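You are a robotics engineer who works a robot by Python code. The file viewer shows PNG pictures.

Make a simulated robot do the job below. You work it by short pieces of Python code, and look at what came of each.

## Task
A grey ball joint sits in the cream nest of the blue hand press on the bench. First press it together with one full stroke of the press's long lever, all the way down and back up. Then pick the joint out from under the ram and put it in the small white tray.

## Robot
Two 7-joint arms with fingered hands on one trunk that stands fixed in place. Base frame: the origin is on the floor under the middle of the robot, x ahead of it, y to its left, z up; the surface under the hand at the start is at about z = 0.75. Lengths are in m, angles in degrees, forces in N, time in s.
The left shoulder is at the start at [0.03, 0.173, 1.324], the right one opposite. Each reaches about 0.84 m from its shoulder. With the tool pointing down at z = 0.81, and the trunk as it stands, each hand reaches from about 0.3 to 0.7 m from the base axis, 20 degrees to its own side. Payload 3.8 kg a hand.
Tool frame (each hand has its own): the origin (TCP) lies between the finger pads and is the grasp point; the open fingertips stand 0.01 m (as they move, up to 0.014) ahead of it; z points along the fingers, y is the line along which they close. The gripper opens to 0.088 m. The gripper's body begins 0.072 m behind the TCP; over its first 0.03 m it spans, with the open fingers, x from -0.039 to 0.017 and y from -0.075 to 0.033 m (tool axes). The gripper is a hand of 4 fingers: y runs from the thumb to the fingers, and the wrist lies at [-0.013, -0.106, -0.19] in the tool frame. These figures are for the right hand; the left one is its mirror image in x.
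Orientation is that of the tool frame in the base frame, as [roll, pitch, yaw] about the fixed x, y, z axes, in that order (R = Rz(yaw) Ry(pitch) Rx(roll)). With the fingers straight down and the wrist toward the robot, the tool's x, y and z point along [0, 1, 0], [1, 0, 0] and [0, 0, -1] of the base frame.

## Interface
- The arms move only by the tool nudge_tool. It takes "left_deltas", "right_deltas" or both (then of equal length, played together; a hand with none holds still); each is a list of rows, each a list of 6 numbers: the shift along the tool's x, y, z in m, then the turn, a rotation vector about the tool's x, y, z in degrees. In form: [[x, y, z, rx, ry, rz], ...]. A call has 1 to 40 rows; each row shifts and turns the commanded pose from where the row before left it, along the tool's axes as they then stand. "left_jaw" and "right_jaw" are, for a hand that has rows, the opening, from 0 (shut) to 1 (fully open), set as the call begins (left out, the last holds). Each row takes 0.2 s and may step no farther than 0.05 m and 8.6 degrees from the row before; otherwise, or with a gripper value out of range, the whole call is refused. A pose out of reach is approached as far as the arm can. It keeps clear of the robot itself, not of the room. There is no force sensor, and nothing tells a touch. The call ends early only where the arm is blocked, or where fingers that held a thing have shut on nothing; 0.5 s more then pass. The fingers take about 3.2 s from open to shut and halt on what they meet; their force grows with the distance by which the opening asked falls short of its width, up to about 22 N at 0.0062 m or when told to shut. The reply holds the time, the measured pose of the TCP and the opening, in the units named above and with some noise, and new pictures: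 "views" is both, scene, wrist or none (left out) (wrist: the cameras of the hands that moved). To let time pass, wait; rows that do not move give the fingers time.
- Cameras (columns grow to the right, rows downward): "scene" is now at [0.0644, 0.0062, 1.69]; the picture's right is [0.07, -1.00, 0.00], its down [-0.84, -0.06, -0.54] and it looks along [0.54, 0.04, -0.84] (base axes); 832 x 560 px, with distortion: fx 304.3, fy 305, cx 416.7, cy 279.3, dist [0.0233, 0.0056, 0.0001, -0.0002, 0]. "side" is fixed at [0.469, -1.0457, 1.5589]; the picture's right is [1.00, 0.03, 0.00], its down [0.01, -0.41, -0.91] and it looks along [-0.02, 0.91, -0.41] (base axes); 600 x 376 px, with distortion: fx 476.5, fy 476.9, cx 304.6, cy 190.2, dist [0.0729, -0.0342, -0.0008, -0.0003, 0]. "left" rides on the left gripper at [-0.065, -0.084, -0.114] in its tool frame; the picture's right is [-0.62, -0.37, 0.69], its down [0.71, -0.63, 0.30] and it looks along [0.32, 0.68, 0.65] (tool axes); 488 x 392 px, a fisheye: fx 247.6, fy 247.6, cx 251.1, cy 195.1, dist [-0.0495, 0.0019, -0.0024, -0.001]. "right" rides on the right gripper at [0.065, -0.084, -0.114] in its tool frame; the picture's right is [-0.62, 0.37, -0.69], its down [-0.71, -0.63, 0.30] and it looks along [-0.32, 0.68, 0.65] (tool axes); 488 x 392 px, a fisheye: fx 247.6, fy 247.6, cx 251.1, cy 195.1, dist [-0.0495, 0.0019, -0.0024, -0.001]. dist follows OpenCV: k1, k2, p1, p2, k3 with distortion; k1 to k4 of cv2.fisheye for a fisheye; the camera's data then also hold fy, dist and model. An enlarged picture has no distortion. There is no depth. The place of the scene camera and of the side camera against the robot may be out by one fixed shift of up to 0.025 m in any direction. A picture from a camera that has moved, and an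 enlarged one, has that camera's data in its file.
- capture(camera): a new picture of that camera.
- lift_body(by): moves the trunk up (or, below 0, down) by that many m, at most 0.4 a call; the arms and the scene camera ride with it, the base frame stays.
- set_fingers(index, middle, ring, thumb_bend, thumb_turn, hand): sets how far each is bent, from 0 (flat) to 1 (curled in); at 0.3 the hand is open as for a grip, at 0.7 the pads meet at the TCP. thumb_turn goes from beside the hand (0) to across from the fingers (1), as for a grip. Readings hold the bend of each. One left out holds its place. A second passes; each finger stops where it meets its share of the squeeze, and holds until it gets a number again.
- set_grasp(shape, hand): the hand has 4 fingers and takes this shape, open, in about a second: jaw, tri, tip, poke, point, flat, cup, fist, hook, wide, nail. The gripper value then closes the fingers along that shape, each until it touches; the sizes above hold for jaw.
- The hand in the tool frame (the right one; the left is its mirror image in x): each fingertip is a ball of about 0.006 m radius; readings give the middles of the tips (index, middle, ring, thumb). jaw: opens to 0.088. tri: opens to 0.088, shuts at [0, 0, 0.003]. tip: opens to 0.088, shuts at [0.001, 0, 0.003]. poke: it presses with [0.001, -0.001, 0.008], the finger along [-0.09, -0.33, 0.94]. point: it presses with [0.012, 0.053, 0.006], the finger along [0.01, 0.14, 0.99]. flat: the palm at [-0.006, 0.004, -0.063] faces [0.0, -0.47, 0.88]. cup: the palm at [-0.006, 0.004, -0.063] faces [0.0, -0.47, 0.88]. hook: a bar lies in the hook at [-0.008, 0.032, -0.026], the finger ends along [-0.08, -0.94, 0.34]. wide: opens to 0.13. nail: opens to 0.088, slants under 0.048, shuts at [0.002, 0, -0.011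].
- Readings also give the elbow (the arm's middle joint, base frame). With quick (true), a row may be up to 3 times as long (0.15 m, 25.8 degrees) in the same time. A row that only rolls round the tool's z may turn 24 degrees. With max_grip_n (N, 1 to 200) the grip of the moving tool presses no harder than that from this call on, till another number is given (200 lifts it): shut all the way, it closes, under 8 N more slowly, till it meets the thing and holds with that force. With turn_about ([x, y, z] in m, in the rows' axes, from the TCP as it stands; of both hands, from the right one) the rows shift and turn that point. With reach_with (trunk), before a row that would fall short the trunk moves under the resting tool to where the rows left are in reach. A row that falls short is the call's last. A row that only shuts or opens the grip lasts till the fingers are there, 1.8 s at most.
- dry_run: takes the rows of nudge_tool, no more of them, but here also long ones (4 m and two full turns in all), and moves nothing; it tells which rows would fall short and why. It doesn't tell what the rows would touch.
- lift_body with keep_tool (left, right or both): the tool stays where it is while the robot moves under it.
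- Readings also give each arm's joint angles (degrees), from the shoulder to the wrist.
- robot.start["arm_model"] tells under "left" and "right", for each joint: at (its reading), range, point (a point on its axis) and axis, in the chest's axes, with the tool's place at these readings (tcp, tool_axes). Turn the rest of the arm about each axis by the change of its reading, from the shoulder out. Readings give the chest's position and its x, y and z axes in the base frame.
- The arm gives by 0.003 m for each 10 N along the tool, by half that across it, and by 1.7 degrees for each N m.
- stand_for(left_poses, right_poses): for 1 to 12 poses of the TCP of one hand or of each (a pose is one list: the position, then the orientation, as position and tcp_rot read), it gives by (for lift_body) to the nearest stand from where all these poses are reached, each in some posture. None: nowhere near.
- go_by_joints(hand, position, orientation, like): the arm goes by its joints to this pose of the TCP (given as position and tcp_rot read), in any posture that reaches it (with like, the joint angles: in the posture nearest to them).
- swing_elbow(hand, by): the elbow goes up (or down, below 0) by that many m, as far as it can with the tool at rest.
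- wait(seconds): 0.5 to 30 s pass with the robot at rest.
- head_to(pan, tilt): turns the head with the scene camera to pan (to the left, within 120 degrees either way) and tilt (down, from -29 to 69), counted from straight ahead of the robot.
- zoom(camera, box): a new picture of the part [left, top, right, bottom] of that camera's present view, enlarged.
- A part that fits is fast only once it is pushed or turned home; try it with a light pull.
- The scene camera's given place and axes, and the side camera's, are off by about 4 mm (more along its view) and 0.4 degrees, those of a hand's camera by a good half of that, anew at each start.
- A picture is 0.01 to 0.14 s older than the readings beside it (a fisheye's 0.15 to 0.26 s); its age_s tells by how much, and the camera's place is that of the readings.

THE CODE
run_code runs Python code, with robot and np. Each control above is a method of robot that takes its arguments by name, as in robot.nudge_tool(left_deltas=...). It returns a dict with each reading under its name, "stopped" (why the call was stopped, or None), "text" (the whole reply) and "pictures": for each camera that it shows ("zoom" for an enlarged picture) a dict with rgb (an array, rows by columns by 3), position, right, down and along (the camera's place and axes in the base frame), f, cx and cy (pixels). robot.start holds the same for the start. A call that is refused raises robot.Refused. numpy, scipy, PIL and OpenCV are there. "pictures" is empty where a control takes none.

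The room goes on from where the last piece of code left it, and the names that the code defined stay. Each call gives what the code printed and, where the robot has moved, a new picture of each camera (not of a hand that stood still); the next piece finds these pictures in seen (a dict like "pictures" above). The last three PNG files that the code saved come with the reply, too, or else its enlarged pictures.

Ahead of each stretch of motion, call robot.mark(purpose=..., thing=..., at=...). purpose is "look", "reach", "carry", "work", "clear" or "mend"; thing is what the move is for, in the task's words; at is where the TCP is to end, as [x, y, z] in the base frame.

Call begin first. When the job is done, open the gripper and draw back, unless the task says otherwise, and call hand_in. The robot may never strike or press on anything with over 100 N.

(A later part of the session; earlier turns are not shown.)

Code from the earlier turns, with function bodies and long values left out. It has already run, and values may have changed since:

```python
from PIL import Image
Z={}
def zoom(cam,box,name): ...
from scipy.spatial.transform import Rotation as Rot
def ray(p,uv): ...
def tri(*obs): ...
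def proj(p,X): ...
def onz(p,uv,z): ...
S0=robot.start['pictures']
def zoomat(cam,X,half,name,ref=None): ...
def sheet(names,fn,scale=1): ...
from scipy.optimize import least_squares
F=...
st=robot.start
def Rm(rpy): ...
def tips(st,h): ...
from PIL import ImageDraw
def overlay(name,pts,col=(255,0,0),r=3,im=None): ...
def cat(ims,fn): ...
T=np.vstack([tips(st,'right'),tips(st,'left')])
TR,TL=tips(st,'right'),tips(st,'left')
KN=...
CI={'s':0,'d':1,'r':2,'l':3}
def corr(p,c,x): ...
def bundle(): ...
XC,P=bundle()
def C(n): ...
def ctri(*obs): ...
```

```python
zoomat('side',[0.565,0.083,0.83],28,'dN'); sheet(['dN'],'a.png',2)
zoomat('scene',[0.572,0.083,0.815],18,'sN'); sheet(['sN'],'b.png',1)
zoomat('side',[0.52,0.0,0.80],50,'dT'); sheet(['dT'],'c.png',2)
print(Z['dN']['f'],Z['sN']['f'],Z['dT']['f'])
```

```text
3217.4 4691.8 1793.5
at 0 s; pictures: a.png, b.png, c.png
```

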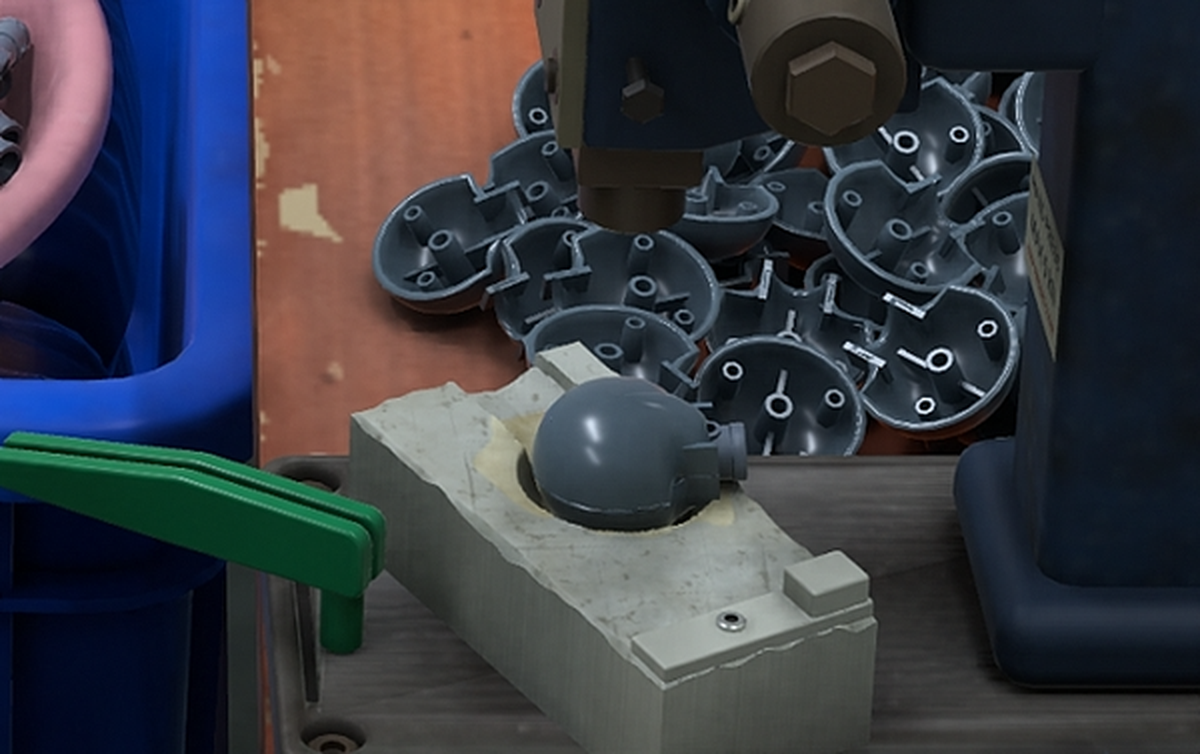

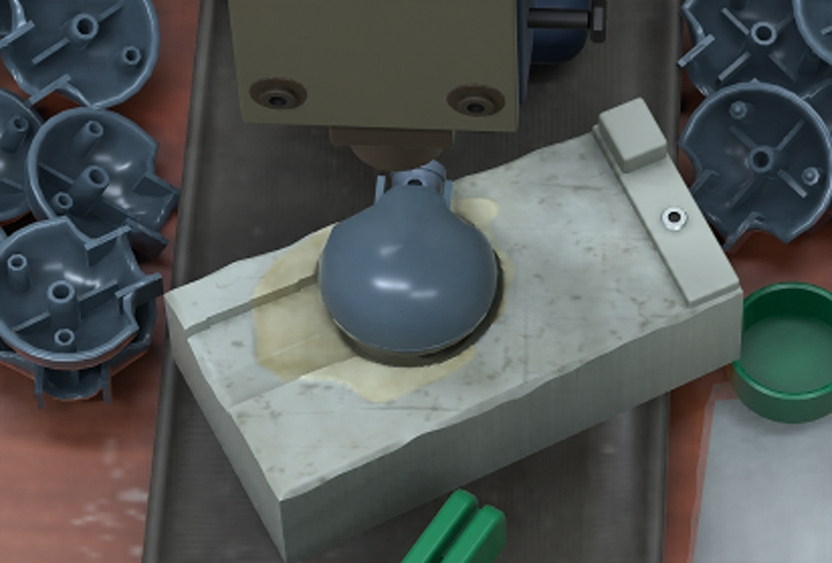

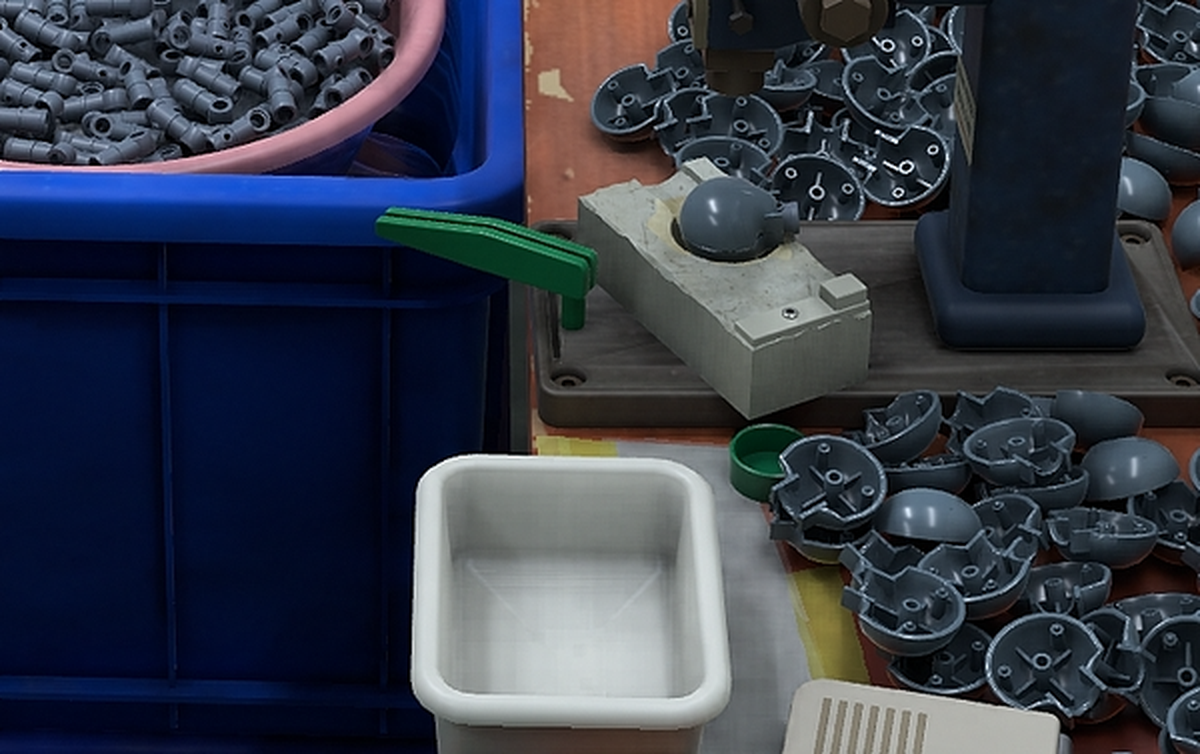

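```python
h=lambda u,v:(u/2,v/2)
print('nest FL',ctri(('sN',(281,499)),('dN',h(352,413))))
print('nest FR',ctri(('sN',(741,292)),('dN',h(665,688))))
print('nest BL',ctri(('sN',(165,295)),('dN',h(580,343))))
print('ball',ctri(('sN',(408,278)),('dN',h(618,455))))
print('plate bottom R',ctri(('sN',(517,131)),('dN',h(560,148))))
print('green near nest R',ctri(('s2',(379,362)),('dT',h(580,263))))
print('green tip R',ctri(('s2',(266,522)),('dT',h(382,215))))
print('tray c',ctri(('s1',(508,461)),('dT',h(571,585))),ctri(('r2',(365,295)),('l1',(325,262))))
for n,uv in [('s1',(450,420)),('s1',(567,424)),('s1',(568,505)),('s1',(448,501))]: print(onz(C(n),uv,0.79))
for uv in [(425,458),(712,458),(732,712),(412,712)]: print(onz(C('dT'),h(*uv),0.79))
def ony(p,uv,y):
    o,d=ray(p,uv); return (o+d*(y-o[1])/d[1]).round(4)
print('ram bottom',ony(C('dN'),h(632,208),0.091), ony(C('dN'),h(580,208),0.091),ony(C('dN'),h(685,208),0.091))
print('ball left',ony(C('dN'),h(533,460),0.091),'top sil',ony(C('dN'),h(618,377),0.091),'seam near',ony(C('dN'),h(620,514),0.072),'neck end',ony(C('dN'),h(746,452),0.091))
print('stop bottom',ony(C('d3'),(252,194),0.0707),'head top',ony(C('d3'),(250,240),0.0707))
print('ball L/R',onz(C('sN'),(319,280),0.8),onz(C('sN'),(497,280),0.8))
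print('lever root',ctri(('s3',(457,311)),('dH',h(712,75)),('rB',(386,314)),('lB',(197,222))))
print('table edge',onz(C('s2'),(530,459),0.75),onz(C('dT'),h(530,400),0.75))

AM=robot.start['arm_model']
def fk(hand,q,chest=np.array([0,0,1.3241]),full=False):
    m=AM[hand];R=np.eye(3);t=np.zeros(3);pts=[]
    for i in range(7):
        p=np.array(m['point'][i]);a=np.array(m['axis'][i]);a=a/np.linalg.norm(a)
        pts.append(R@p+t+chest)
        Ri=Rot.from_rotvec(a*np.radians(q[i]-m['at'][i])).as_matrix()
        t=t+R@(p-Ri@p);R=R@Ri
    p=R@np.array(m['tcp'])+t+chest;Rt=R@np.array(m['tool_axes']).T
    return (p,Rt,np.array(pts)) if full else (p,Rt)
def ik(hand,p,R,q0,chest=np.array([0,0,1.3241])):
    lo,hi=np.array(AM[hand]['range']).T
    def f(q):
        pp,RR=fk(hand,q,chest)
        return np.concatenate([(pp-p)*1000,np.degrees(Rot.from_matrix(R.T@RR).as_rotvec())*3,(q-q0)*0.03])
    s=least_squares(f,np.clip(q0,lo+1e-3,hi-1e-3),bounds=(lo,hi))
    return s.x,np.linalg.norm(s.fun[:6])
psi=np.radians(1.9)
fw=np.array([np.cos(psi),np.sin(psi),0]);ax=np.array([-np.sin(psi),np.cos(psi),0]);up=np.array([0,0,1.])
hub=P['hubend']+ax*0.025
rel=P['top']-hub; print('rel',rel@fw,rel@ax,rel@up)
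th0=-np.degrees(np.arctan2(rel@fw,rel@up));Ltop=np.hypot(rel@fw,rel@up);lean=(rel@ax)/Ltop
print(th0,Ltop,lean)
```

```text
nest FL (array([0.5193, 0.1138, 0.7921]), [0.0, 0.0])
nest FR (array([0.5785, 0.0191, 0.7912]), [0.0003, 0.0003])
nest BL (array([0.569 , 0.1453, 0.79  ]), [0.0005, 0.0005])
ball (array([0.5734, 0.0918, 0.797 ]), [0.0006, 0.0006])
plate bottom R (array([0.5564, 0.065 , 0.8869]), [0.0002, 0.0002])
green near nest R (array([0.5183, 0.0681, 0.7932]), [0.0001, 0.0001])
green tip R (array([0.4442, 0.1096, 0.7847]), [0.0005, 0.0005])
tray c (array([ 0.5107, -0.0989,  0.7815]), [0.0007, 0.0007]) (array([ 0.5043, -0.0952,  0.8093]), [0.0012, 0.0012])
[ 0.5516 -0.0335  0.79  ]
[ 0.5565 -0.1637  0.79  ]
[ 0.4589 -0.1611  0.79  ]
[ 0.4539 -0.0345  0.79  ]
[ 0.4628 -0.0444  0.79  ]
[ 0.5604 -0.0414  0.79  ]
[ 0.5588 -0.1669  0.79  ]
[ 0.4603 -0.1699  0.79  ]
ram bottom [0.5739 0.091  0.8576] [0.5633 0.091  0.8574] [0.5847 0.091  0.8578]
ball left [0.5562 0.091  0.7963] top sil [0.5729 0.091  0.817 ] seam near [0.573  0.072  0.7963] neck end [0.6002 0.091  0.7993]
stop bottom [0.5934 0.0707 1.0379] head top [0.5941 0.0707 0.9926]
ball L/R [0.5691 0.1107 0.8   ] [0.572 0.072 0.8  ]
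lever root (array([0.6187, 0.0285, 0.9936]), [0.0012, 0.0015, 0.0013, 0.0016])
table edge [ 4.974e-01 -4.000e-04  7.500e-01] [0.5007 0.0433 0.75  ]
rel 0.0933115575815699 0.019524486901643007 0.25797769707681373
-19.885258533945702 0.2743347206741336 0.07117030922540432
at 0 s; pictures: none, as the robot has not moved
```

```python
GB=np.array([-0.006,0.002,-0.041])  # bar centre in the tool frame
def lever_pose(th,beta,r=0.235,gamma=0,back=0):
    t_=np.radians(th);b=np.radians(beta)
    u=np.cos(t_)*up-np.sin(t_)*fw;t=-np.cos(t_)*fw-np.sin(t_)*up
    pt=hub+r*(u+lean*ax)
    x=u+lean*ax;x/=np.linalg.norm(x);a=ax-lean*u;a/=np.linalg.norm(a)
    z=np.cos(b)*a+np.sin(b)*t;y=np.cross(z,x)
    R=np.stack([x,y,z],1)@Rot.from_rotvec([0,np.radians(gamma),0]).as_matrix()
    return pt-R@GB-R[:,2]*back,R
def rows_of(p0,R0,poses):
    rows=[]
    for p,R in poses:
        rows.append([float(v) for v in np.concatenate([R0.T@(p-p0),np.degrees(Rot.from_matrix(R0.T@R).as_rotvec())])]);p0,R0=p,R
    return rows
CMD={hd:(np.array(st[hd+'_position']),Rm(st[hd+'_tcp_rot'])) for hd in('left','right')}
for dz in(0,-0.1,-0.2):
  for beta in(0,10,20):
    poses=[lever_pose(th0,beta,back=0.09),lever_pose(th0,beta)]+[lever_pose(t,beta) for t in np.arange(-10,111,10)]
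    r=robot.dry_run(right_deltas=rows_of(*CMD['right'],[(p-up*dz,R) for p,R in poses]))
    print(dz,beta,r['text'][:600])
print(r.keys())
```

```text
0 0 right hand would fall short: row 13, 14, 15 (row 13: joint 2 at its end (1 is at the shoulder); short by 0.014 m and 3.0 degrees; the last pose is in reach with the trunk moved by -0.15 m; with reach_with the robot looks for a place from which the rows are in reach)
right fingertips at the last pose, as now bent (base frame): [[0.355, 0.077, 0.9], [0.368, 0.077, 0.905], [0.381, 0.074, 0.91], [0.394, 0.077, 0.808]]
0 10 right hand would fall short: row 14, 15 (row 14: joint 2, 7 at its end (1 is at the shoulder); short by 0.026 m and 6.0 degrees; the last pose is in reach with the trunk moved by -0.15 m; with reach_with the robot looks for a place from which the rows are in reach)
right fingertips at the last pose, as now bent (base frame): [[0.358, 0.084, 0.892], [0.371, 0.085, 0.898], [0.384, 0.081, 0.903], [0.395, 0.067, 0.802]]
0 20 right hand would fall short: row 1, 2, 15 (row 1: the arm is stretched; short by 0.04 m and 11.0 degrees; the last pose is in reach with the trunk moved by -0.1 m; with reach_with the robot looks for a place from which the rows are in reach)
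right fingertips at the last pose, as now bent (base frame): [[0.361, 0.09, 0.883], [0.374, 0.091, 0.889], [0.387, 0.088, 0.894], [0.397, 0.056, 0.797]]
-0.1 0 right hand would fall short: row 15 (row 15: joint 2, 7 at its end (1 is at the shoulder); short by 0.018 m and 4.0 degrees; the last pose is in reach with the trunk moved by -0.05 m; with reach_with the robot looks for a place from which the rows are in reach)
right fingertips at the last pose, as now bent (base frame): [[0.355, 0.077, 1.0], [0.368, 0.077, 1.005], [0.381, 0.074, 1.01], [0.393, 0.077, 0.908]]
-0.1 10 every row is in reach
right fingertips at the last pose, as now bent (base frame): [[0.358, 0.084, 0.992], [0.371, 0.085, 0.998], [0.384, 0.081, 1.003], [0.395, 0.067, 0.902]]
-0.1 20 right hand would fall short: row 1, 2 (row 1: the arm is stretched; short by 0.027 m and 9.0 degrees; another posture of the arm reaches the last pose; with reach_with the robot looks for a place from which the rows are in reach)
right fingertips at the last pose, as now bent (base frame): [[0.361, 0.09, 0.983], [0.374, 0.091, 0.989], [0.387, 0.088, 0.994], [0.396, 0.056, 0.897]]
-0.2 0 every row is in reach
right fingertips at the last pose, as now bent (base frame): [[0.355, 0.077, 1.1], [0.367, 0.077, 1.105], [0.38, 0.074, 1.11], [0.393, 0.077, 1.008]]
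-0.2 10 every row is in reach
right fingertips at the last pose, as now bent (base frame): [[0.358, 0.084, 1.092], [0.37, 0.085, 1.098], [0.383, 0.081, 1.103], [0.395, 0.067, 1.002]]
-0.2 20 right hand would fall short: row 1, 2 (row 1: the arm is stretched; short by 0.033 m and 10.0 degrees; another posture of the arm reaches the last pose; with reach_with the robot looks for a place from which the rows are in reach)
right fingertips at the last pose, as now bent (base frame): [[0.361, 0.09, 1.083], [0.374, 0.091, 1.089], [0.387, 0.088, 1.094], [0.396, 0.056, 0.997]]
dict_keys(['stopped', 'text', 'right hand would fall short', 'right fingertips at the last pose, as now bent (base frame)', 'pictures'])
at 0 s; pictures: scene, side
```

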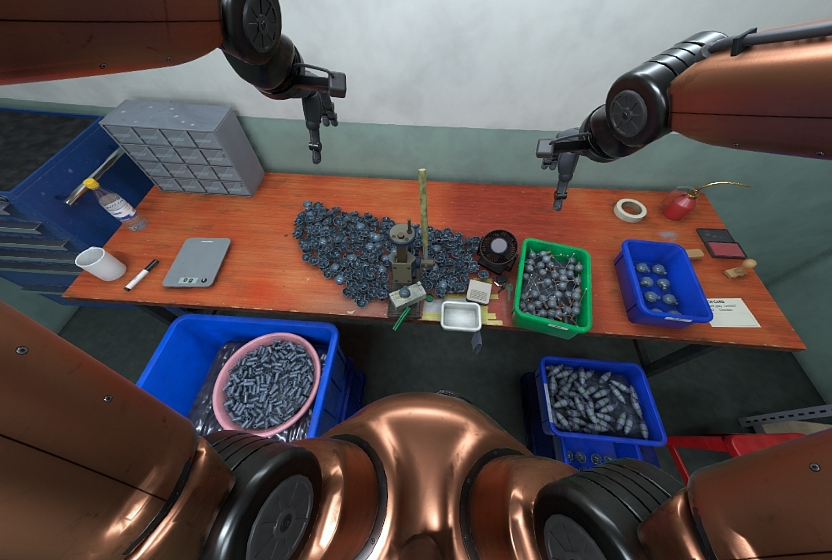

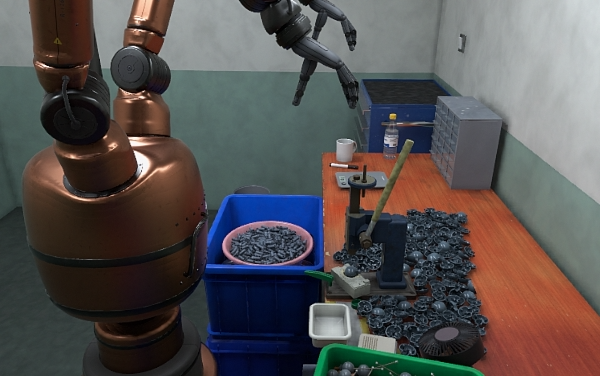

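```python
from scipy.spatial.transform import Slerp
def smooth(s): return s*s*(3-2*s)
def bez(ctrl,s):
    c=[np.array(x,float) for x in ctrl]
    while len(c)>1: c=[(1-s)*a+s*b for a,b in zip(c[:-1],c[1:])]
    return c[0]
def curve(ctrl,R0,R1,n,rot_end=1.0,rot_start=0.0):
    sl=Slerp([0,1],Rot.from_matrix([R0,R1]));out=[]
    for i in range(1,n+1):
        s=i/n
        out.append((bez(ctrl,smooth(s)),sl(smooth(np.clip((s-rot_start)/(rot_end-rot_start),0,1))).as_matrix()))
    return out
def pickR(yaw,pitch,roll=0):
    y_,p_=np.radians([yaw,pitch])
    z=np.array([np.cos(y_)*np.cos(p_),np.sin(y_)*np.cos(p_),-np.sin(p_)]);y=np.array([-np.sin(y_),np.cos(y_),0])
    return np.stack([np.cross(y,z),y,z],1)@Rot.from_rotvec([0,0,np.radians(roll)]).as_matrix()
DZ=-0.18;BETA=6;RG=0.232
ch=np.array([0,0,1.3241+DZ])
p0,R0=CMD['right'];p0=p0+up*DZ
pg,Rg=lever_pose(th0,BETA,RG)
app=curve([p0,p0+np.array([0.08,0.04,0]),pg-Rg[:,2]*0.16,pg],R0,Rg,28,rot_end=0.78)
arc=[lever_pose(t,BETA,RG) for t in np.arange(-10,111,12)]
print(robot.dry_run(right_deltas=rows_of(p0,R0,app+arc))['text'])
q=np.array(st['right_joint angles'])
for i,(p,R) in enumerate(app+arc):
    q,e=ik('right',p,R,q,ch)
    lv=R.T@(hub+RG*(np.cos(np.radians(th0))*up-np.sin(np.radians(th0))*fw+lean*ax)-p)
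    print(i,p.round(3),q.round(0),round(e,1),'lever in tool',lv.round(3))
rw=np.array(rows_of(p0,R0,app));print(np.linalg.norm(rw[:,:3],axis=1).max(),np.linalg.norm(rw[:,3:],axis=1).max())
pl,Rl=CMD['left'];pl=pl+up*DZ
ball=np.array([0.574,0.0915,0.797])
for yaw in(-15,-30,-45):
    Rp=pickR(yaw,48)
    ps=curve([pl,ball-Rp[:,2]*0.2,ball],Rl,Rp,20,0.7)+[(ball+[-0.06,0,0.03],Rp),(np.array([0.515,-0.098,0.84]),pickR(-20,70)),(np.array([0.515,-0.098,0.775]),pickR(-20,70))]
    print(yaw,robot.dry_run(left_deltas=rows_of(pl,Rl,ps))['text'][:300])
    q=np.array(st['left_joint angles'])
    for i,(p,R) in enumerate(ps):
        q,e=ik('left',p,R,q,ch)
        if i>=19: print(q.round(0),round(e,1))
```

```text
every row is in reach
right fingertips at the last pose, as now bent (base frame): [[0.359, 0.081, 1.077], [0.372, 0.081, 1.083], [0.385, 0.078, 1.088], [0.397, 0.07, 0.986]]
0 [ 0.483 -0.183  1.161] [-17.   7. -10. 112. -40.  31.  30.] 0.0 lever in tool [0.226 0.195 0.005]
1 [ 0.485 -0.181  1.161] [-16.   7. -10. 111. -37.  31.  28.] 0.0 lever in tool [0.225 0.191 0.01 ]
2 [ 0.49  -0.179  1.161] [-15.   8.  -9. 110. -32.  30.  25.] 0.0 lever in tool [0.223 0.186 0.017]
3 [ 0.496 -0.176  1.161] [-12.   9.  -8. 108. -25.  31.  20.] 0.0 lever in tool [0.22  0.18  0.027]
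4 [ 0.503 -0.172  1.161] [ -9.  11.  -6. 105. -18.  31.  15.] 0.0 lever in tool [0.215 0.171 0.038]
5 [ 0.512 -0.168  1.162] [ -5.  13.  -3. 103. -10.  32.  10.] 0.0 lever in tool [0.208 0.161 0.05 ]
6 [ 0.523 -0.162  1.162] [ -2.  15.  -1. 100.  -3.  33.   6.] 0.0 lever in tool [0.199 0.151 0.064]
7 [ 0.534 -0.155  1.162] [ 2. 18.  2. 96.  4. 35.  3.] 0.0 lever in tool [0.187 0.139 0.077]
8 [ 0.547 -0.148  1.162] [ 5. 21.  4. 93. 10. 37.  0.] 0.0 lever in tool [0.172 0.127 0.089]
9 [ 0.561 -0.139  1.162] [ 8. 24.  7. 89. 16. 39. -1.] 0.0 lever in tool [0.155 0.115 0.099]
10 [ 0.575 -0.13   1.163] [10. 28.  9. 85. 21. 41. -2.] 0.0 lever in tool [0.136 0.102 0.107]
11 [ 0.589 -0.119  1.163] [12. 31. 11. 81. 25. 43. -2.] 0.0 lever in tool [0.116 0.09  0.112]
12 [ 0.603 -0.107  1.163] [14. 35. 13. 77. 29. 45. -1.] 0.0 lever in tool [0.096 0.078 0.114]
13 [ 0.616 -0.094  1.164] [14. 39. 15. 74. 32. 46. -1.] 0.0 lever in tool [0.076 0.067 0.111]
14 [ 0.629 -0.08   1.164] [15. 43. 17. 71. 35. 46.  0.] 0.0 lever in tool [0.057 0.056 0.106]
15 [ 0.64  -0.065  1.164] [15. 46. 19. 68. 38. 46.  1.] 0.0 lever in tool [0.04  0.046 0.097]
16 [ 0.65  -0.049  1.164] [15. 49. 20. 66. 40. 46.  2.] 0.0 lever in tool [0.026 0.037 0.086]
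17 [ 0.658 -0.033  1.164] [14. 52. 22. 64. 42. 45.  2.] 0.0 lever in tool [0.015 0.029 0.072]
18 [ 0.665 -0.017  1.164] [13. 55. 23. 62. 44. 45.  3.] 0.0 lever in tool [0.007 0.022 0.057]
19 [ 0.669 -0.     1.164] [12. 57. 24. 61. 45. 43.  3.] 0.0 lever in tool [0.001 0.016 0.042]
20 [0.673 0.016 1.164] [11. 58. 25. 60. 46. 42.  3.] 0.0 lever in tool [-0.002  0.011  0.026]
21 [0.674 0.031 1.164] [10. 59. 25. 59. 46. 41.  3.] 0.0 lever in tool [-0.004  0.007  0.011]
22 [0.675 0.046 1.163] [ 8. 60. 25. 59. 46. 40.  3.] 0.0 lever in tool [-0.005  0.005 -0.003]
23 [0.675 0.058 1.163] [ 7. 60. 25. 59. 46. 38.  4.] 0.0 lever in tool [-0.005  0.003 -0.015]
24 [0.674 0.069 1.163] [ 6. 61. 25. 59. 47. 37.  4.] 0.0 lever in tool [-0.006  0.002 -0.026]
25 [0.673 0.077 1.162] [ 6. 61. 26. 59. 47. 36.  3.] 0.0 lever in tool [-0.006  0.002 -0.034]
26 [0.672 0.082 1.162] [ 5. 61. 26. 59. 47. 36.  3.] 0.0 lever in tool [-0.006  0.002 -0.039]
27 [0.672 0.084 1.162] [ 5. 61. 26. 59. 47. 35.  3.] 0.0 lever in tool [-0.006  0.002 -0.041]
28 [0.632 0.082 1.172] [ 17.  58.  42.  77.  51.  24. -18.] 0.0 lever in tool [-0.009  0.042 -0.045]
29 [0.583 0.081 1.174] [ 33.  67.  66.  93.  43.   8. -37.] 0.0 lever in tool [-0.023  0.088 -0.049]
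30 [0.535 0.079 1.166] [ 43.  80.  79. 106.  31.  -1. -48.] 0.0 lever in tool [-0.045  0.131 -0.052]
31 [0.489 0.078 1.148] [ 49.  91.  82. 115.  20.  -4. -58.] 0.0 lever in tool [-0.076  0.168 -0.053]
32 [0.448 0.076 1.12 ] [ 56. 101.  81. 121.  10.  -1. -68.] 0.0 lever in tool [-0.114  0.198 -0.054]
33 [0.414 0.075 1.085] [ 62. 109.  76. 123.   1.   7. -78.] 0.0 lever in tool [-0.158  0.22  -0.053]
34 [0.387 0.074 1.044] [ 68. 116.  71. 120.  -7.  19. -89.] 0.0 lever in tool [-0.205  0.232 -0.051]
35 [0.37  0.074 0.998] [  70.  118.   65.  114.   -4.   32. -108.] 0.0 lever in tool [-0.253  0.234 -0.048]
36 [0.363 0.073 0.949] [  68.  118.   60.  104.   -0.   46. -125.] 0.0 lever in tool [-0.301  0.226 -0.043]
37 [0.366 0.074 0.9  ] [  62.  118.   57.   91.    2.   60. -141.] 0.0 lever in tool [-0.346  0.208 -0.038]
38 [0.379 0.074 0.853] [  52.  118.   54.   74.    5.   74. -156.] 0.0 lever in tool [-0.386  0.182 -0.033]
0.018773674384846818 6.083437891662925
-15 every row is in reach
left fingertips at the last pose, as now bent (base frame): [[0.538, -0.055, 0.955], [0.526, -0.05, 0.95], [0.513, -0.045, 0.948], [0.5, -0.146, 0.955]]
[  32.   98.   51.   97. -161.   94.  172.] 0.0
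[  37.   98.   53.  113. -163.  106.  172.] 0.0
[   3.  108.   69.   78. -141.  111.  154.] 0.0
[   3.  114.   65.   71. -145.  104.  155.] 0.0
-30 every row is in reach
left fingertips at the last pose, as now bent (base frame): [[0.538, -0.056, 0.956], [0.527, -0.05, 0.95], [0.513, -0.045, 0.948], [0.5, -0.147, 0.955]]
[  33.   88.   42.  103. -162.   79.  172.] 0.0
[  38.   87.   45.  118. -164.   90.  172.] 0.0
[   1.  104.   63.   78. -134.  107.  158.] 0.0
[   1.  110.   59.   71. -138.  101.  159.] 0.0
-45 every row is in reach
left fingertips at the last pose, as now bent (base frame): [[0.538, -0.055, 0.956], [0.526, -0.05, 0.95], [0.513, -0.045, 0.948], [0.499, -0.147, 0.955]]
[  31.   79.   34.  105. -164.   61.  172.] 5.4
[  36.   76.   37.  120. -164.   72.  172.] 7.4
[  -2.   99.   56.   78. -126.  102.  162.] 0.0
[  -3.  105.   52.   71. -129.   96.  163.] 0.0
at 0 s; pictures: scene, side
```

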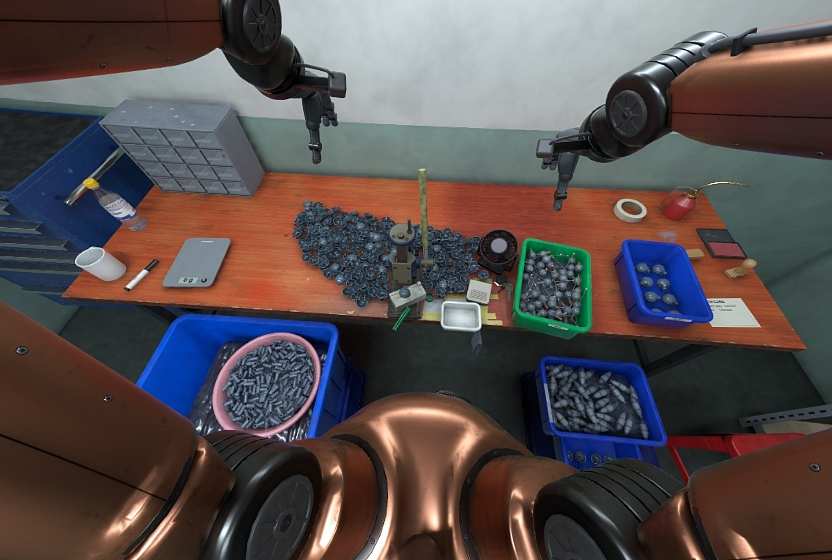

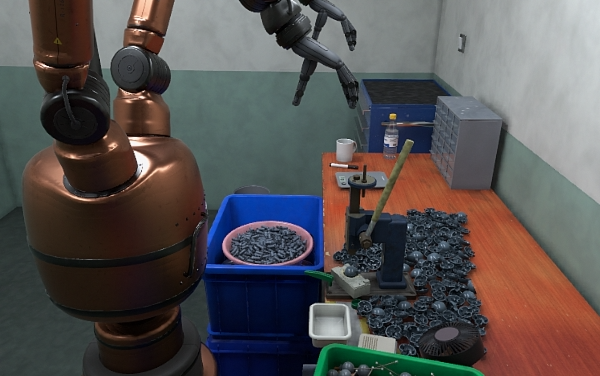

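```python
zoom('side',[0,120,340,376],'dB');sheet(['dB'],'a.png',2)
zoom('scene',[120,300,700,560],'sB');sheet(['sB'],'b.png',2)
zoom('left',[250,250,488,392],'lD');zoom('right',[0,230,130,392],'rD');sheet(['lD','rD'],'c.png',1)
Z['s0']=S0['scene'];Z['d0']=S0['side'];Z['r0']=S0['right'];Z['l0']=S0['left']
print(ctri(('s0',(336,325)),('d0',(322,268))))
print(ctri(('s0',(180,316)),('d0',(321,196))))
```

```text
dB (377, 600, 3) {'position': array([ 0.469 , -1.0457,  1.5589]), 'right': array([0.9997, 0.0251, 0.    ]), 'down': array([ 0.0102, -0.4051, -0.9142]), 'along': array([-0.0229,  0.9139, -0.4052]), 'f': 706.8, 'cx': 445.6, 'cy': 103.7, 'age_s': 0.105}
sB (563, 832, 3) {'position': array([0.0644, 0.0062, 1.69  ]), 'right': array([ 0.0733, -0.9973,  0.    ]), 'down': array([-0.8368, -0.0615, -0.5441]), 'along': array([ 0.5426,  0.0399, -0.839 ]), 'f': 447.3, 'cx': 424.8, 'cy': 156.7, 'age_s': 0.087}
lD (488, 488, 3) {'position': array([0.4217, 0.1301, 1.5021]), 'right': array([-0.3696, -0.6181, -0.6938]), 'down': array([-0.629 ,  0.716 , -0.3027]), 'along': array([ 0.6839,  0.3245, -0.6534]), 'f': 226.9, 'cx': 1.2, 'cy': 1.2, 'age_s': 0.21}
rD (488, 488, 3) {'position': array([ 0.3995, -0.1174,  1.455 ]), 'right': array([ 0.3679, -0.6202,  0.6929]), 'down': array([-0.6314, -0.7136, -0.3035]), 'along': array([ 0.6826, -0.3259, -0.654 ]), 'f': 245.5, 'cx': 526.3, 'cy': -38.7, 'age_s': 0.185}
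(array([0.5015, 0.3429, 0.6456]), [0.0032, 0.0032])
(array([0.4998, 0.9259, 0.6459]), [0.0004, 0.0004])
at 0 s; pictures: lD.png, rD.png, c.png
```

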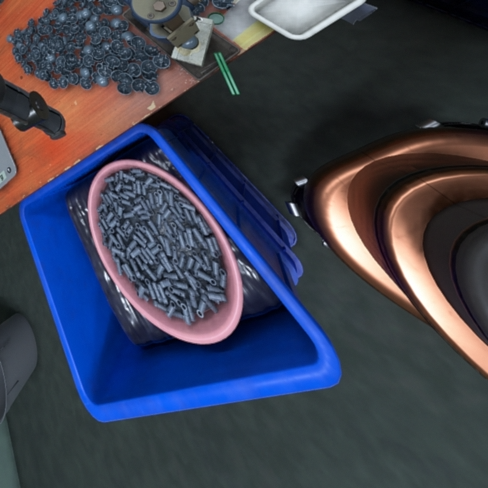

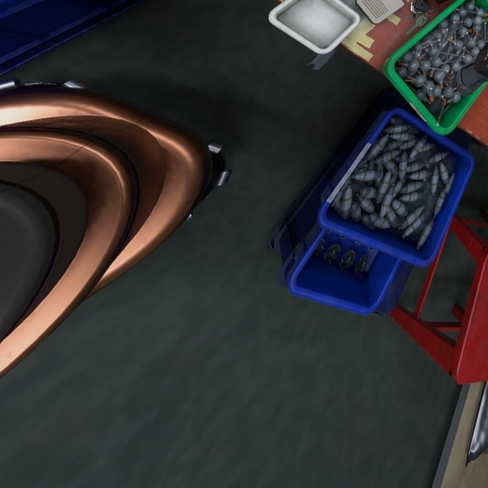

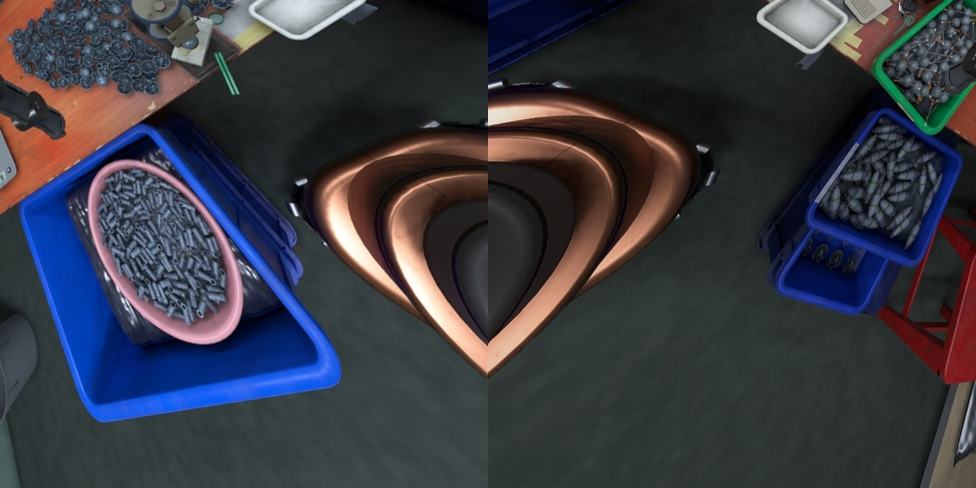

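```python
LAST={}
def show(r,hd):
    LAST.update({k:v for k,v in r.items() if k not in('pictures','text')})
    p,R=CMD[hd];pm=np.array(r[hd+'_position']);Rr=Rm(r[hd+'_tcp_rot'])
    print('t',r['time_s'],'stopped',r['stopped'],'| pos',pm,'err mm',((pm-p)*1000).round(1),'rot err',np.degrees(Rot.from_matrix(R.T@Rr).as_rotvec()).round(1))
    print('  grip',r[hd+'_grip_width'],'bend',r[hd+'_bend'],'tips',r[hd+'_fingertips'])
    print('  q',r[hd+'_joint angles'],'chest',r['chest position'])
def move(hd,poses,**kw):
    rows=rows_of(*CMD[hd],poses)
    r=robot.nudge_tool(**{hd+'_deltas':rows},**kw)
    CMD[hd]=poses[-1];show(r,hd)
    if r['stopped']: print(r['text'])
    return r
robot.mark(purpose='reach',thing="the press's long lever",at=[float(v) for v in pg])
r=robot.lift_body(by=DZ)
for hd in CMD: CMD[hd]=(CMD[hd][0]+up*DZ,CMD[hd][1])
show(r,'right');show(r,'left')
if not r['stopped'] and abs(r['chest position'][2]-ch[2])<0.004:
    r=move('right',app)
```

```text
t 2.8 stopped None | pos [ 0.4813 -0.1821  1.1604] err mm [-0.6  0.9 -0.9] rot err [0. 0. 0.]
  grip 0.0878 bend [0.3, 0.3, 0.3, 0.3, 0.97] tips [[0.0054, 0.0484, 0.0018], [-0.009, 0.0499, 0.0036], [-0.0232, 0.0499, -0.0002], [-0.0004, -0.0496, 0.001]]
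  q [-18.2, 6.9, -10.6, 112.5, -40.9, 30.8, 31.4] chest [0.0013, -0.0004, 1.1447]
t 2.8 stopped None | pos [0.5051 0.1925 1.2114] err mm [ 2.1 -0.9  1.9] rot err [0. 0. 0.]
  grip 0.0878 bend [0.3, 0.3, 0.3, 0.3, 0.97] tips [[-0.0051, 0.0496, 0.0017], [0.0084, 0.0498, 0.0036], [0.0229, 0.0502, 0.0001], [0.0001, -0.0503, 0.0009]]
  q [-7.8, 8.0, 1.2, 100.9, -34.7, 40.1, 22.9] chest [0.0013, -0.0004, 1.1447]
t 8.7 stopped None | pos [0.6725 0.085  1.1605] err mm [ 0.7  1.3 -1.8] rot err [-0.1 -0.1 -0.3]
  grip 0.0878 bend [0.3, 0.3, 0.3, 0.3, 0.97] tips [[0.0054, 0.0484, 0.0018], [-0.009, 0.0499, 0.0036], [-0.0232, 0.0499, -0.0002], [-0.0004, -0.0496, 0.001]]
  q [4.4, 61.1, 24.4, 59.4, 48.7, 35.6, 2.2] chest [0.0014, -0.0003, 1.1446]
at 9 s; pictures: scene, right, left, side
```

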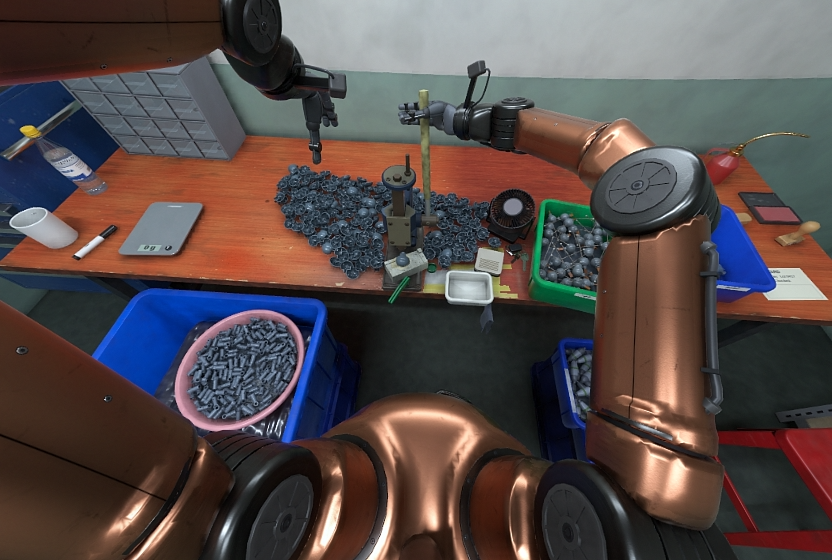

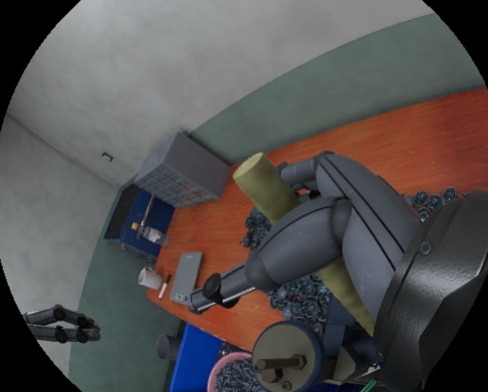

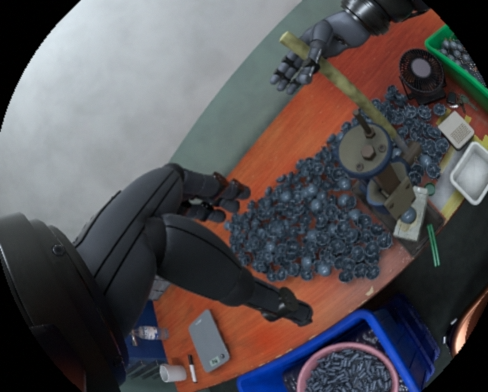

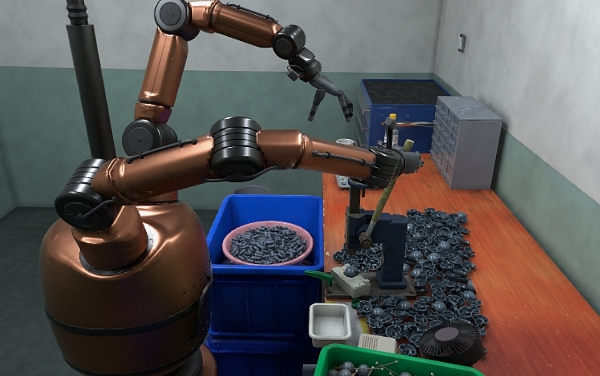

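```python
S1=dict(seen)
G=hub+RG*(np.cos(np.radians(th0))*up-np.sin(np.radians(th0))*fw+lean*ax)
zoomat('left',G,50,'lG',S1);zoomat('right',P['top'],60,'rG',S1);zoomat('scene',G,30,'sG',S1)
def ov(n,pts,r=3):
    im=Image.fromarray(Z[n]['rgb']).copy();d=ImageDraw.Draw(im)
    for u,v in proj(C(n),np.array(pts)): d.ellipse([u-r,v-r,u+r,v+r],outline=(255,0,0))
    return im
cat([ov('lG',[P['top'],G]),ov('rG',[P['top'],G])],'a.png');cat([ov('sG',[P['top'],G])],'b.png')
zoomat('left',[0.58,0.07,1.04],45,'lE',S1);zoomat('left',[0.55,0.08,0.80],35,'lF',S1);zoomat('right',[0.585,0.085,1.1],40,'rE',S1)
pp=list(P.values())
cat([ov('lE',pp),ov('lF',pp),ov('rE',pp)],'c.png')
```

```text
at 9 s; pictures: a.png, b.png, c.png
```

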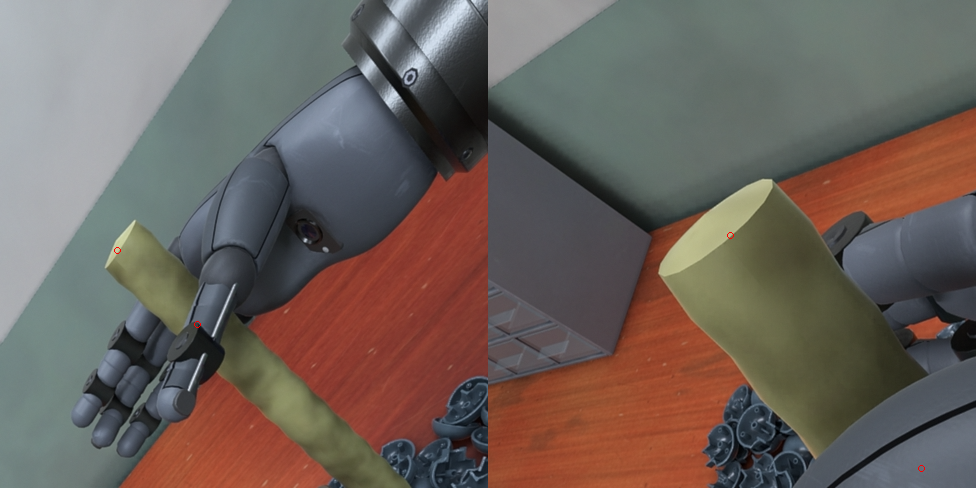

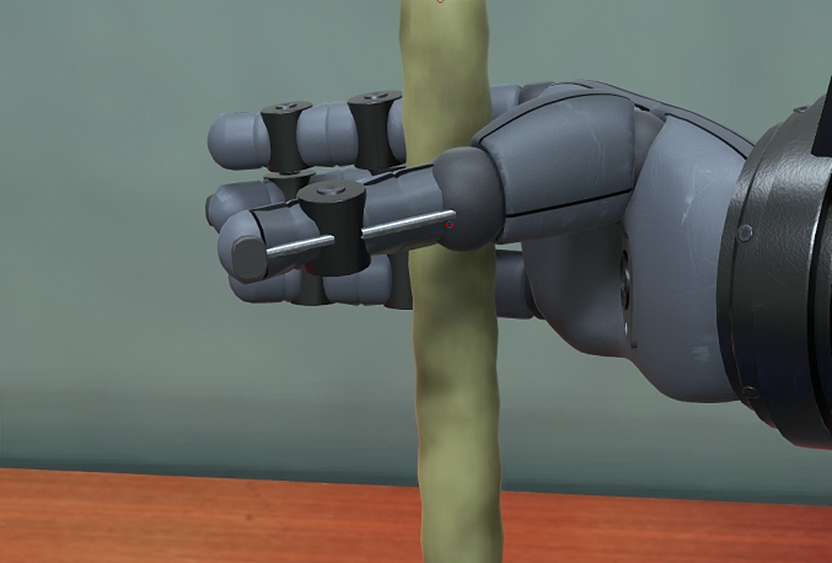

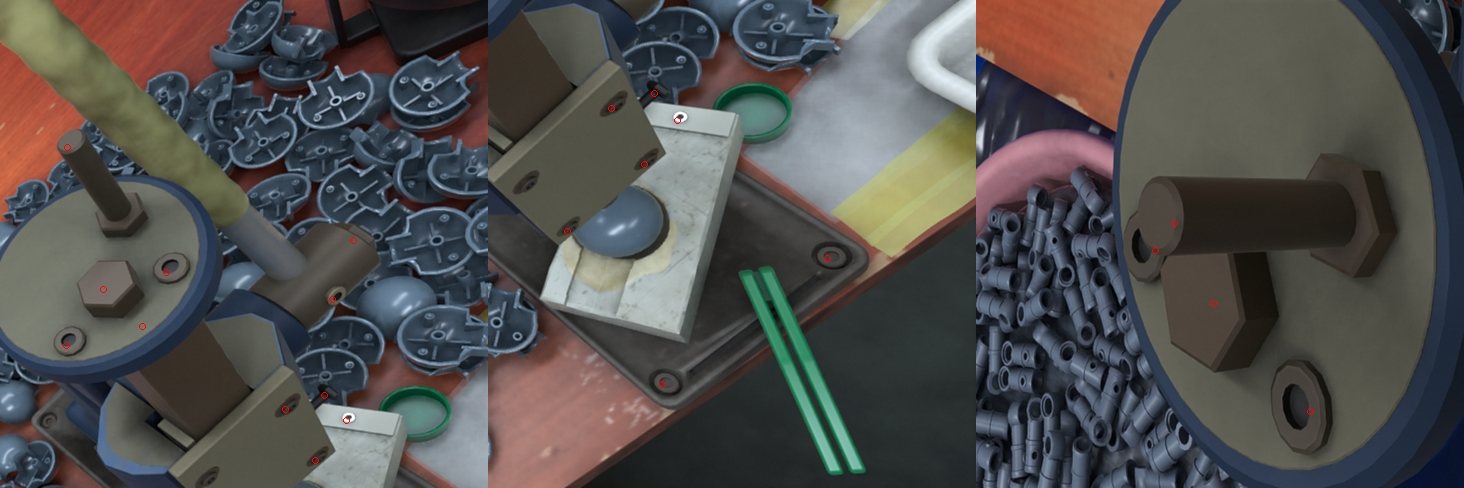

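```python
r=move('right',[CMD['right']]*8,right_jaw=0)
S1=dict(S1)
zoomat('left',G,40,'lG',S1);zoomat('right',G,130,'rG',S1);zoomat('scene',G,30,'sG',S1)
cat([ov('lG',[P['top'],G]),ov('rG',[P['top'],G])],'a.png');cat([ov('sG',[P['top'],G])],'b.png')
```

```text
t 13.3 stopped None | pos [0.6726 0.0848 1.1605] err mm [ 0.8  1.1 -1.8] rot err [-0.1 -0.1 -0.3]
  grip 0.0 bend [0.7, 0.71, 0.71, 0.71, 1.0] tips [[0.0048, 0.0018, 0.0042], [-0.0089, 0.001, 0.0032], [-0.0228, 0.0028, 0.0007], [0.0004, -0.0049, 0.0019]]
  q [4.4, 61.0, 24.4, 59.4, 48.7, 35.6, 2.2] chest [0.0015, -0.0004, 1.1446]
at 13 s; pictures: scene, right, side, a.png, b.png
```

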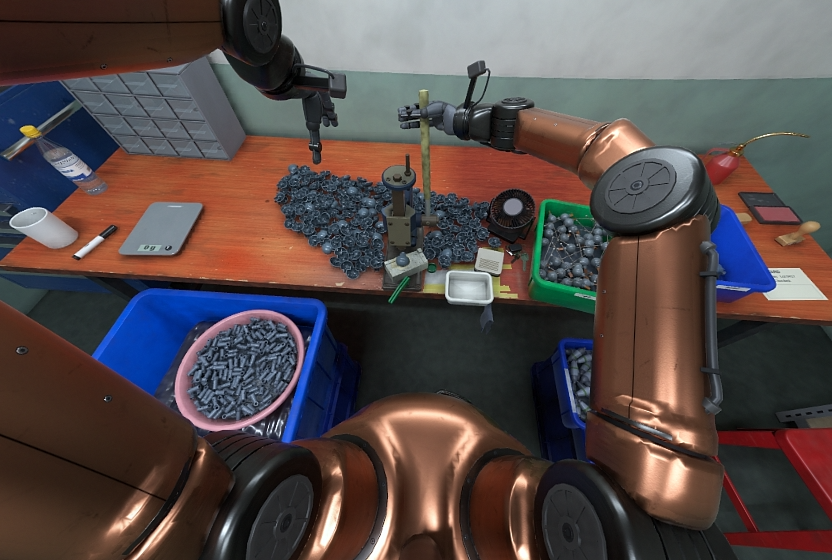

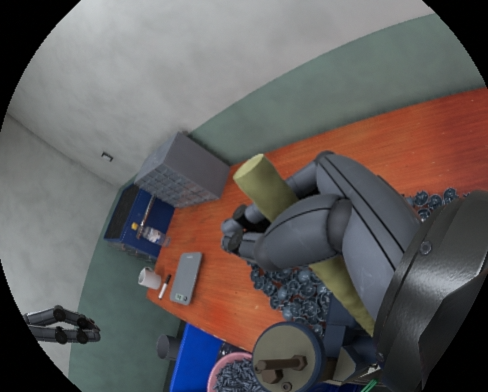

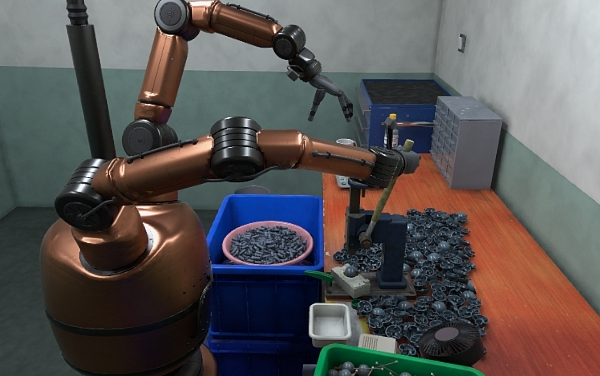

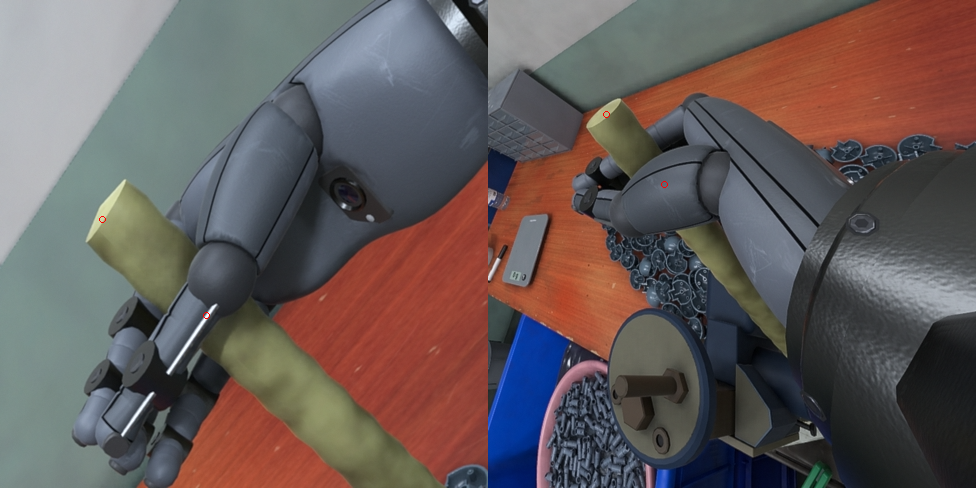

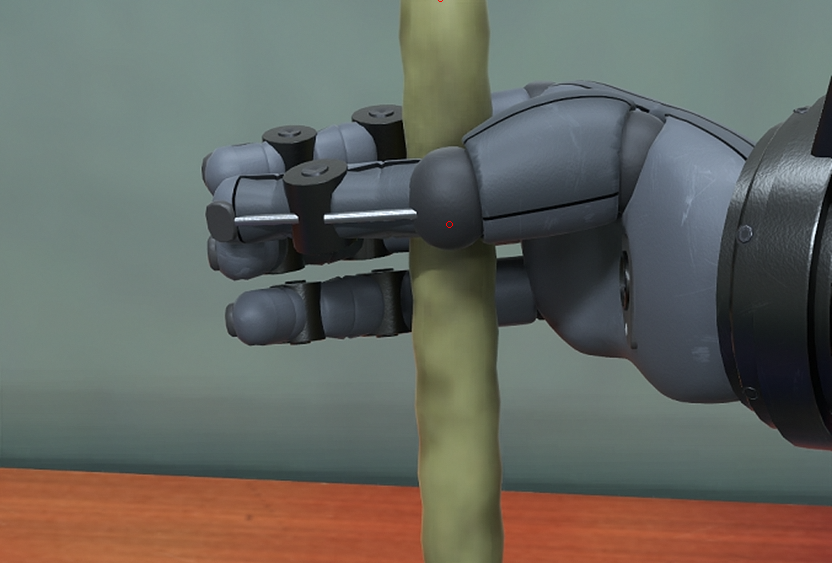

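```python
def arc_poses(a,b,n): return [lever_pose(a+(b-a)*smooth(i/n),BETA,RG) for i in range(1,n+1)]
TH=35
robot.mark(purpose='work',thing="the press's long lever",at=[float(v) for v in lever_pose(TH,BETA,RG)[0]])
r=move('right',arc_poses(th0,TH,16))
def look_press():
    zoomat('side',[0.55,0.06,0.95],75,'dP',S1);zoomat('side',[0.565,0.083,0.83],28,'dN2',S1);zoomat('scene',[0.57,0.07,0.95],45,'sP',S1);zoomat('left',[0.58,0.07,1.04],45,'lE2',S1)
    sheet(['dP'],'a.png',2);sheet(['dN2'],'b.png',2);sheet(['sP','lE2'],'c.png')
look_press()
```

```text
t 16.8 stopped None | pos [0.4589 0.0769 1.1274] err mm [ 1.   0.3 -0.6] rot err [ 0.2  0.  -0.2]
  grip 0.0 bend [0.71, 0.72, 0.72, 0.69, 1.0] tips [[0.0064, -0.0012, 0.0016], [-0.0088, 0.0002, 0.0031], [-0.0229, -0.0008, 0.0001], [-0.0019, -0.0071, 0.0026]]
  q [53.9, 99.8, 82.1, 119.7, 31.5, -2.7, -85.3] chest [0.0016, -0.0002, 1.1446]
at 17 s; pictures: scene, right, side, a.png, b.png, c.png
```

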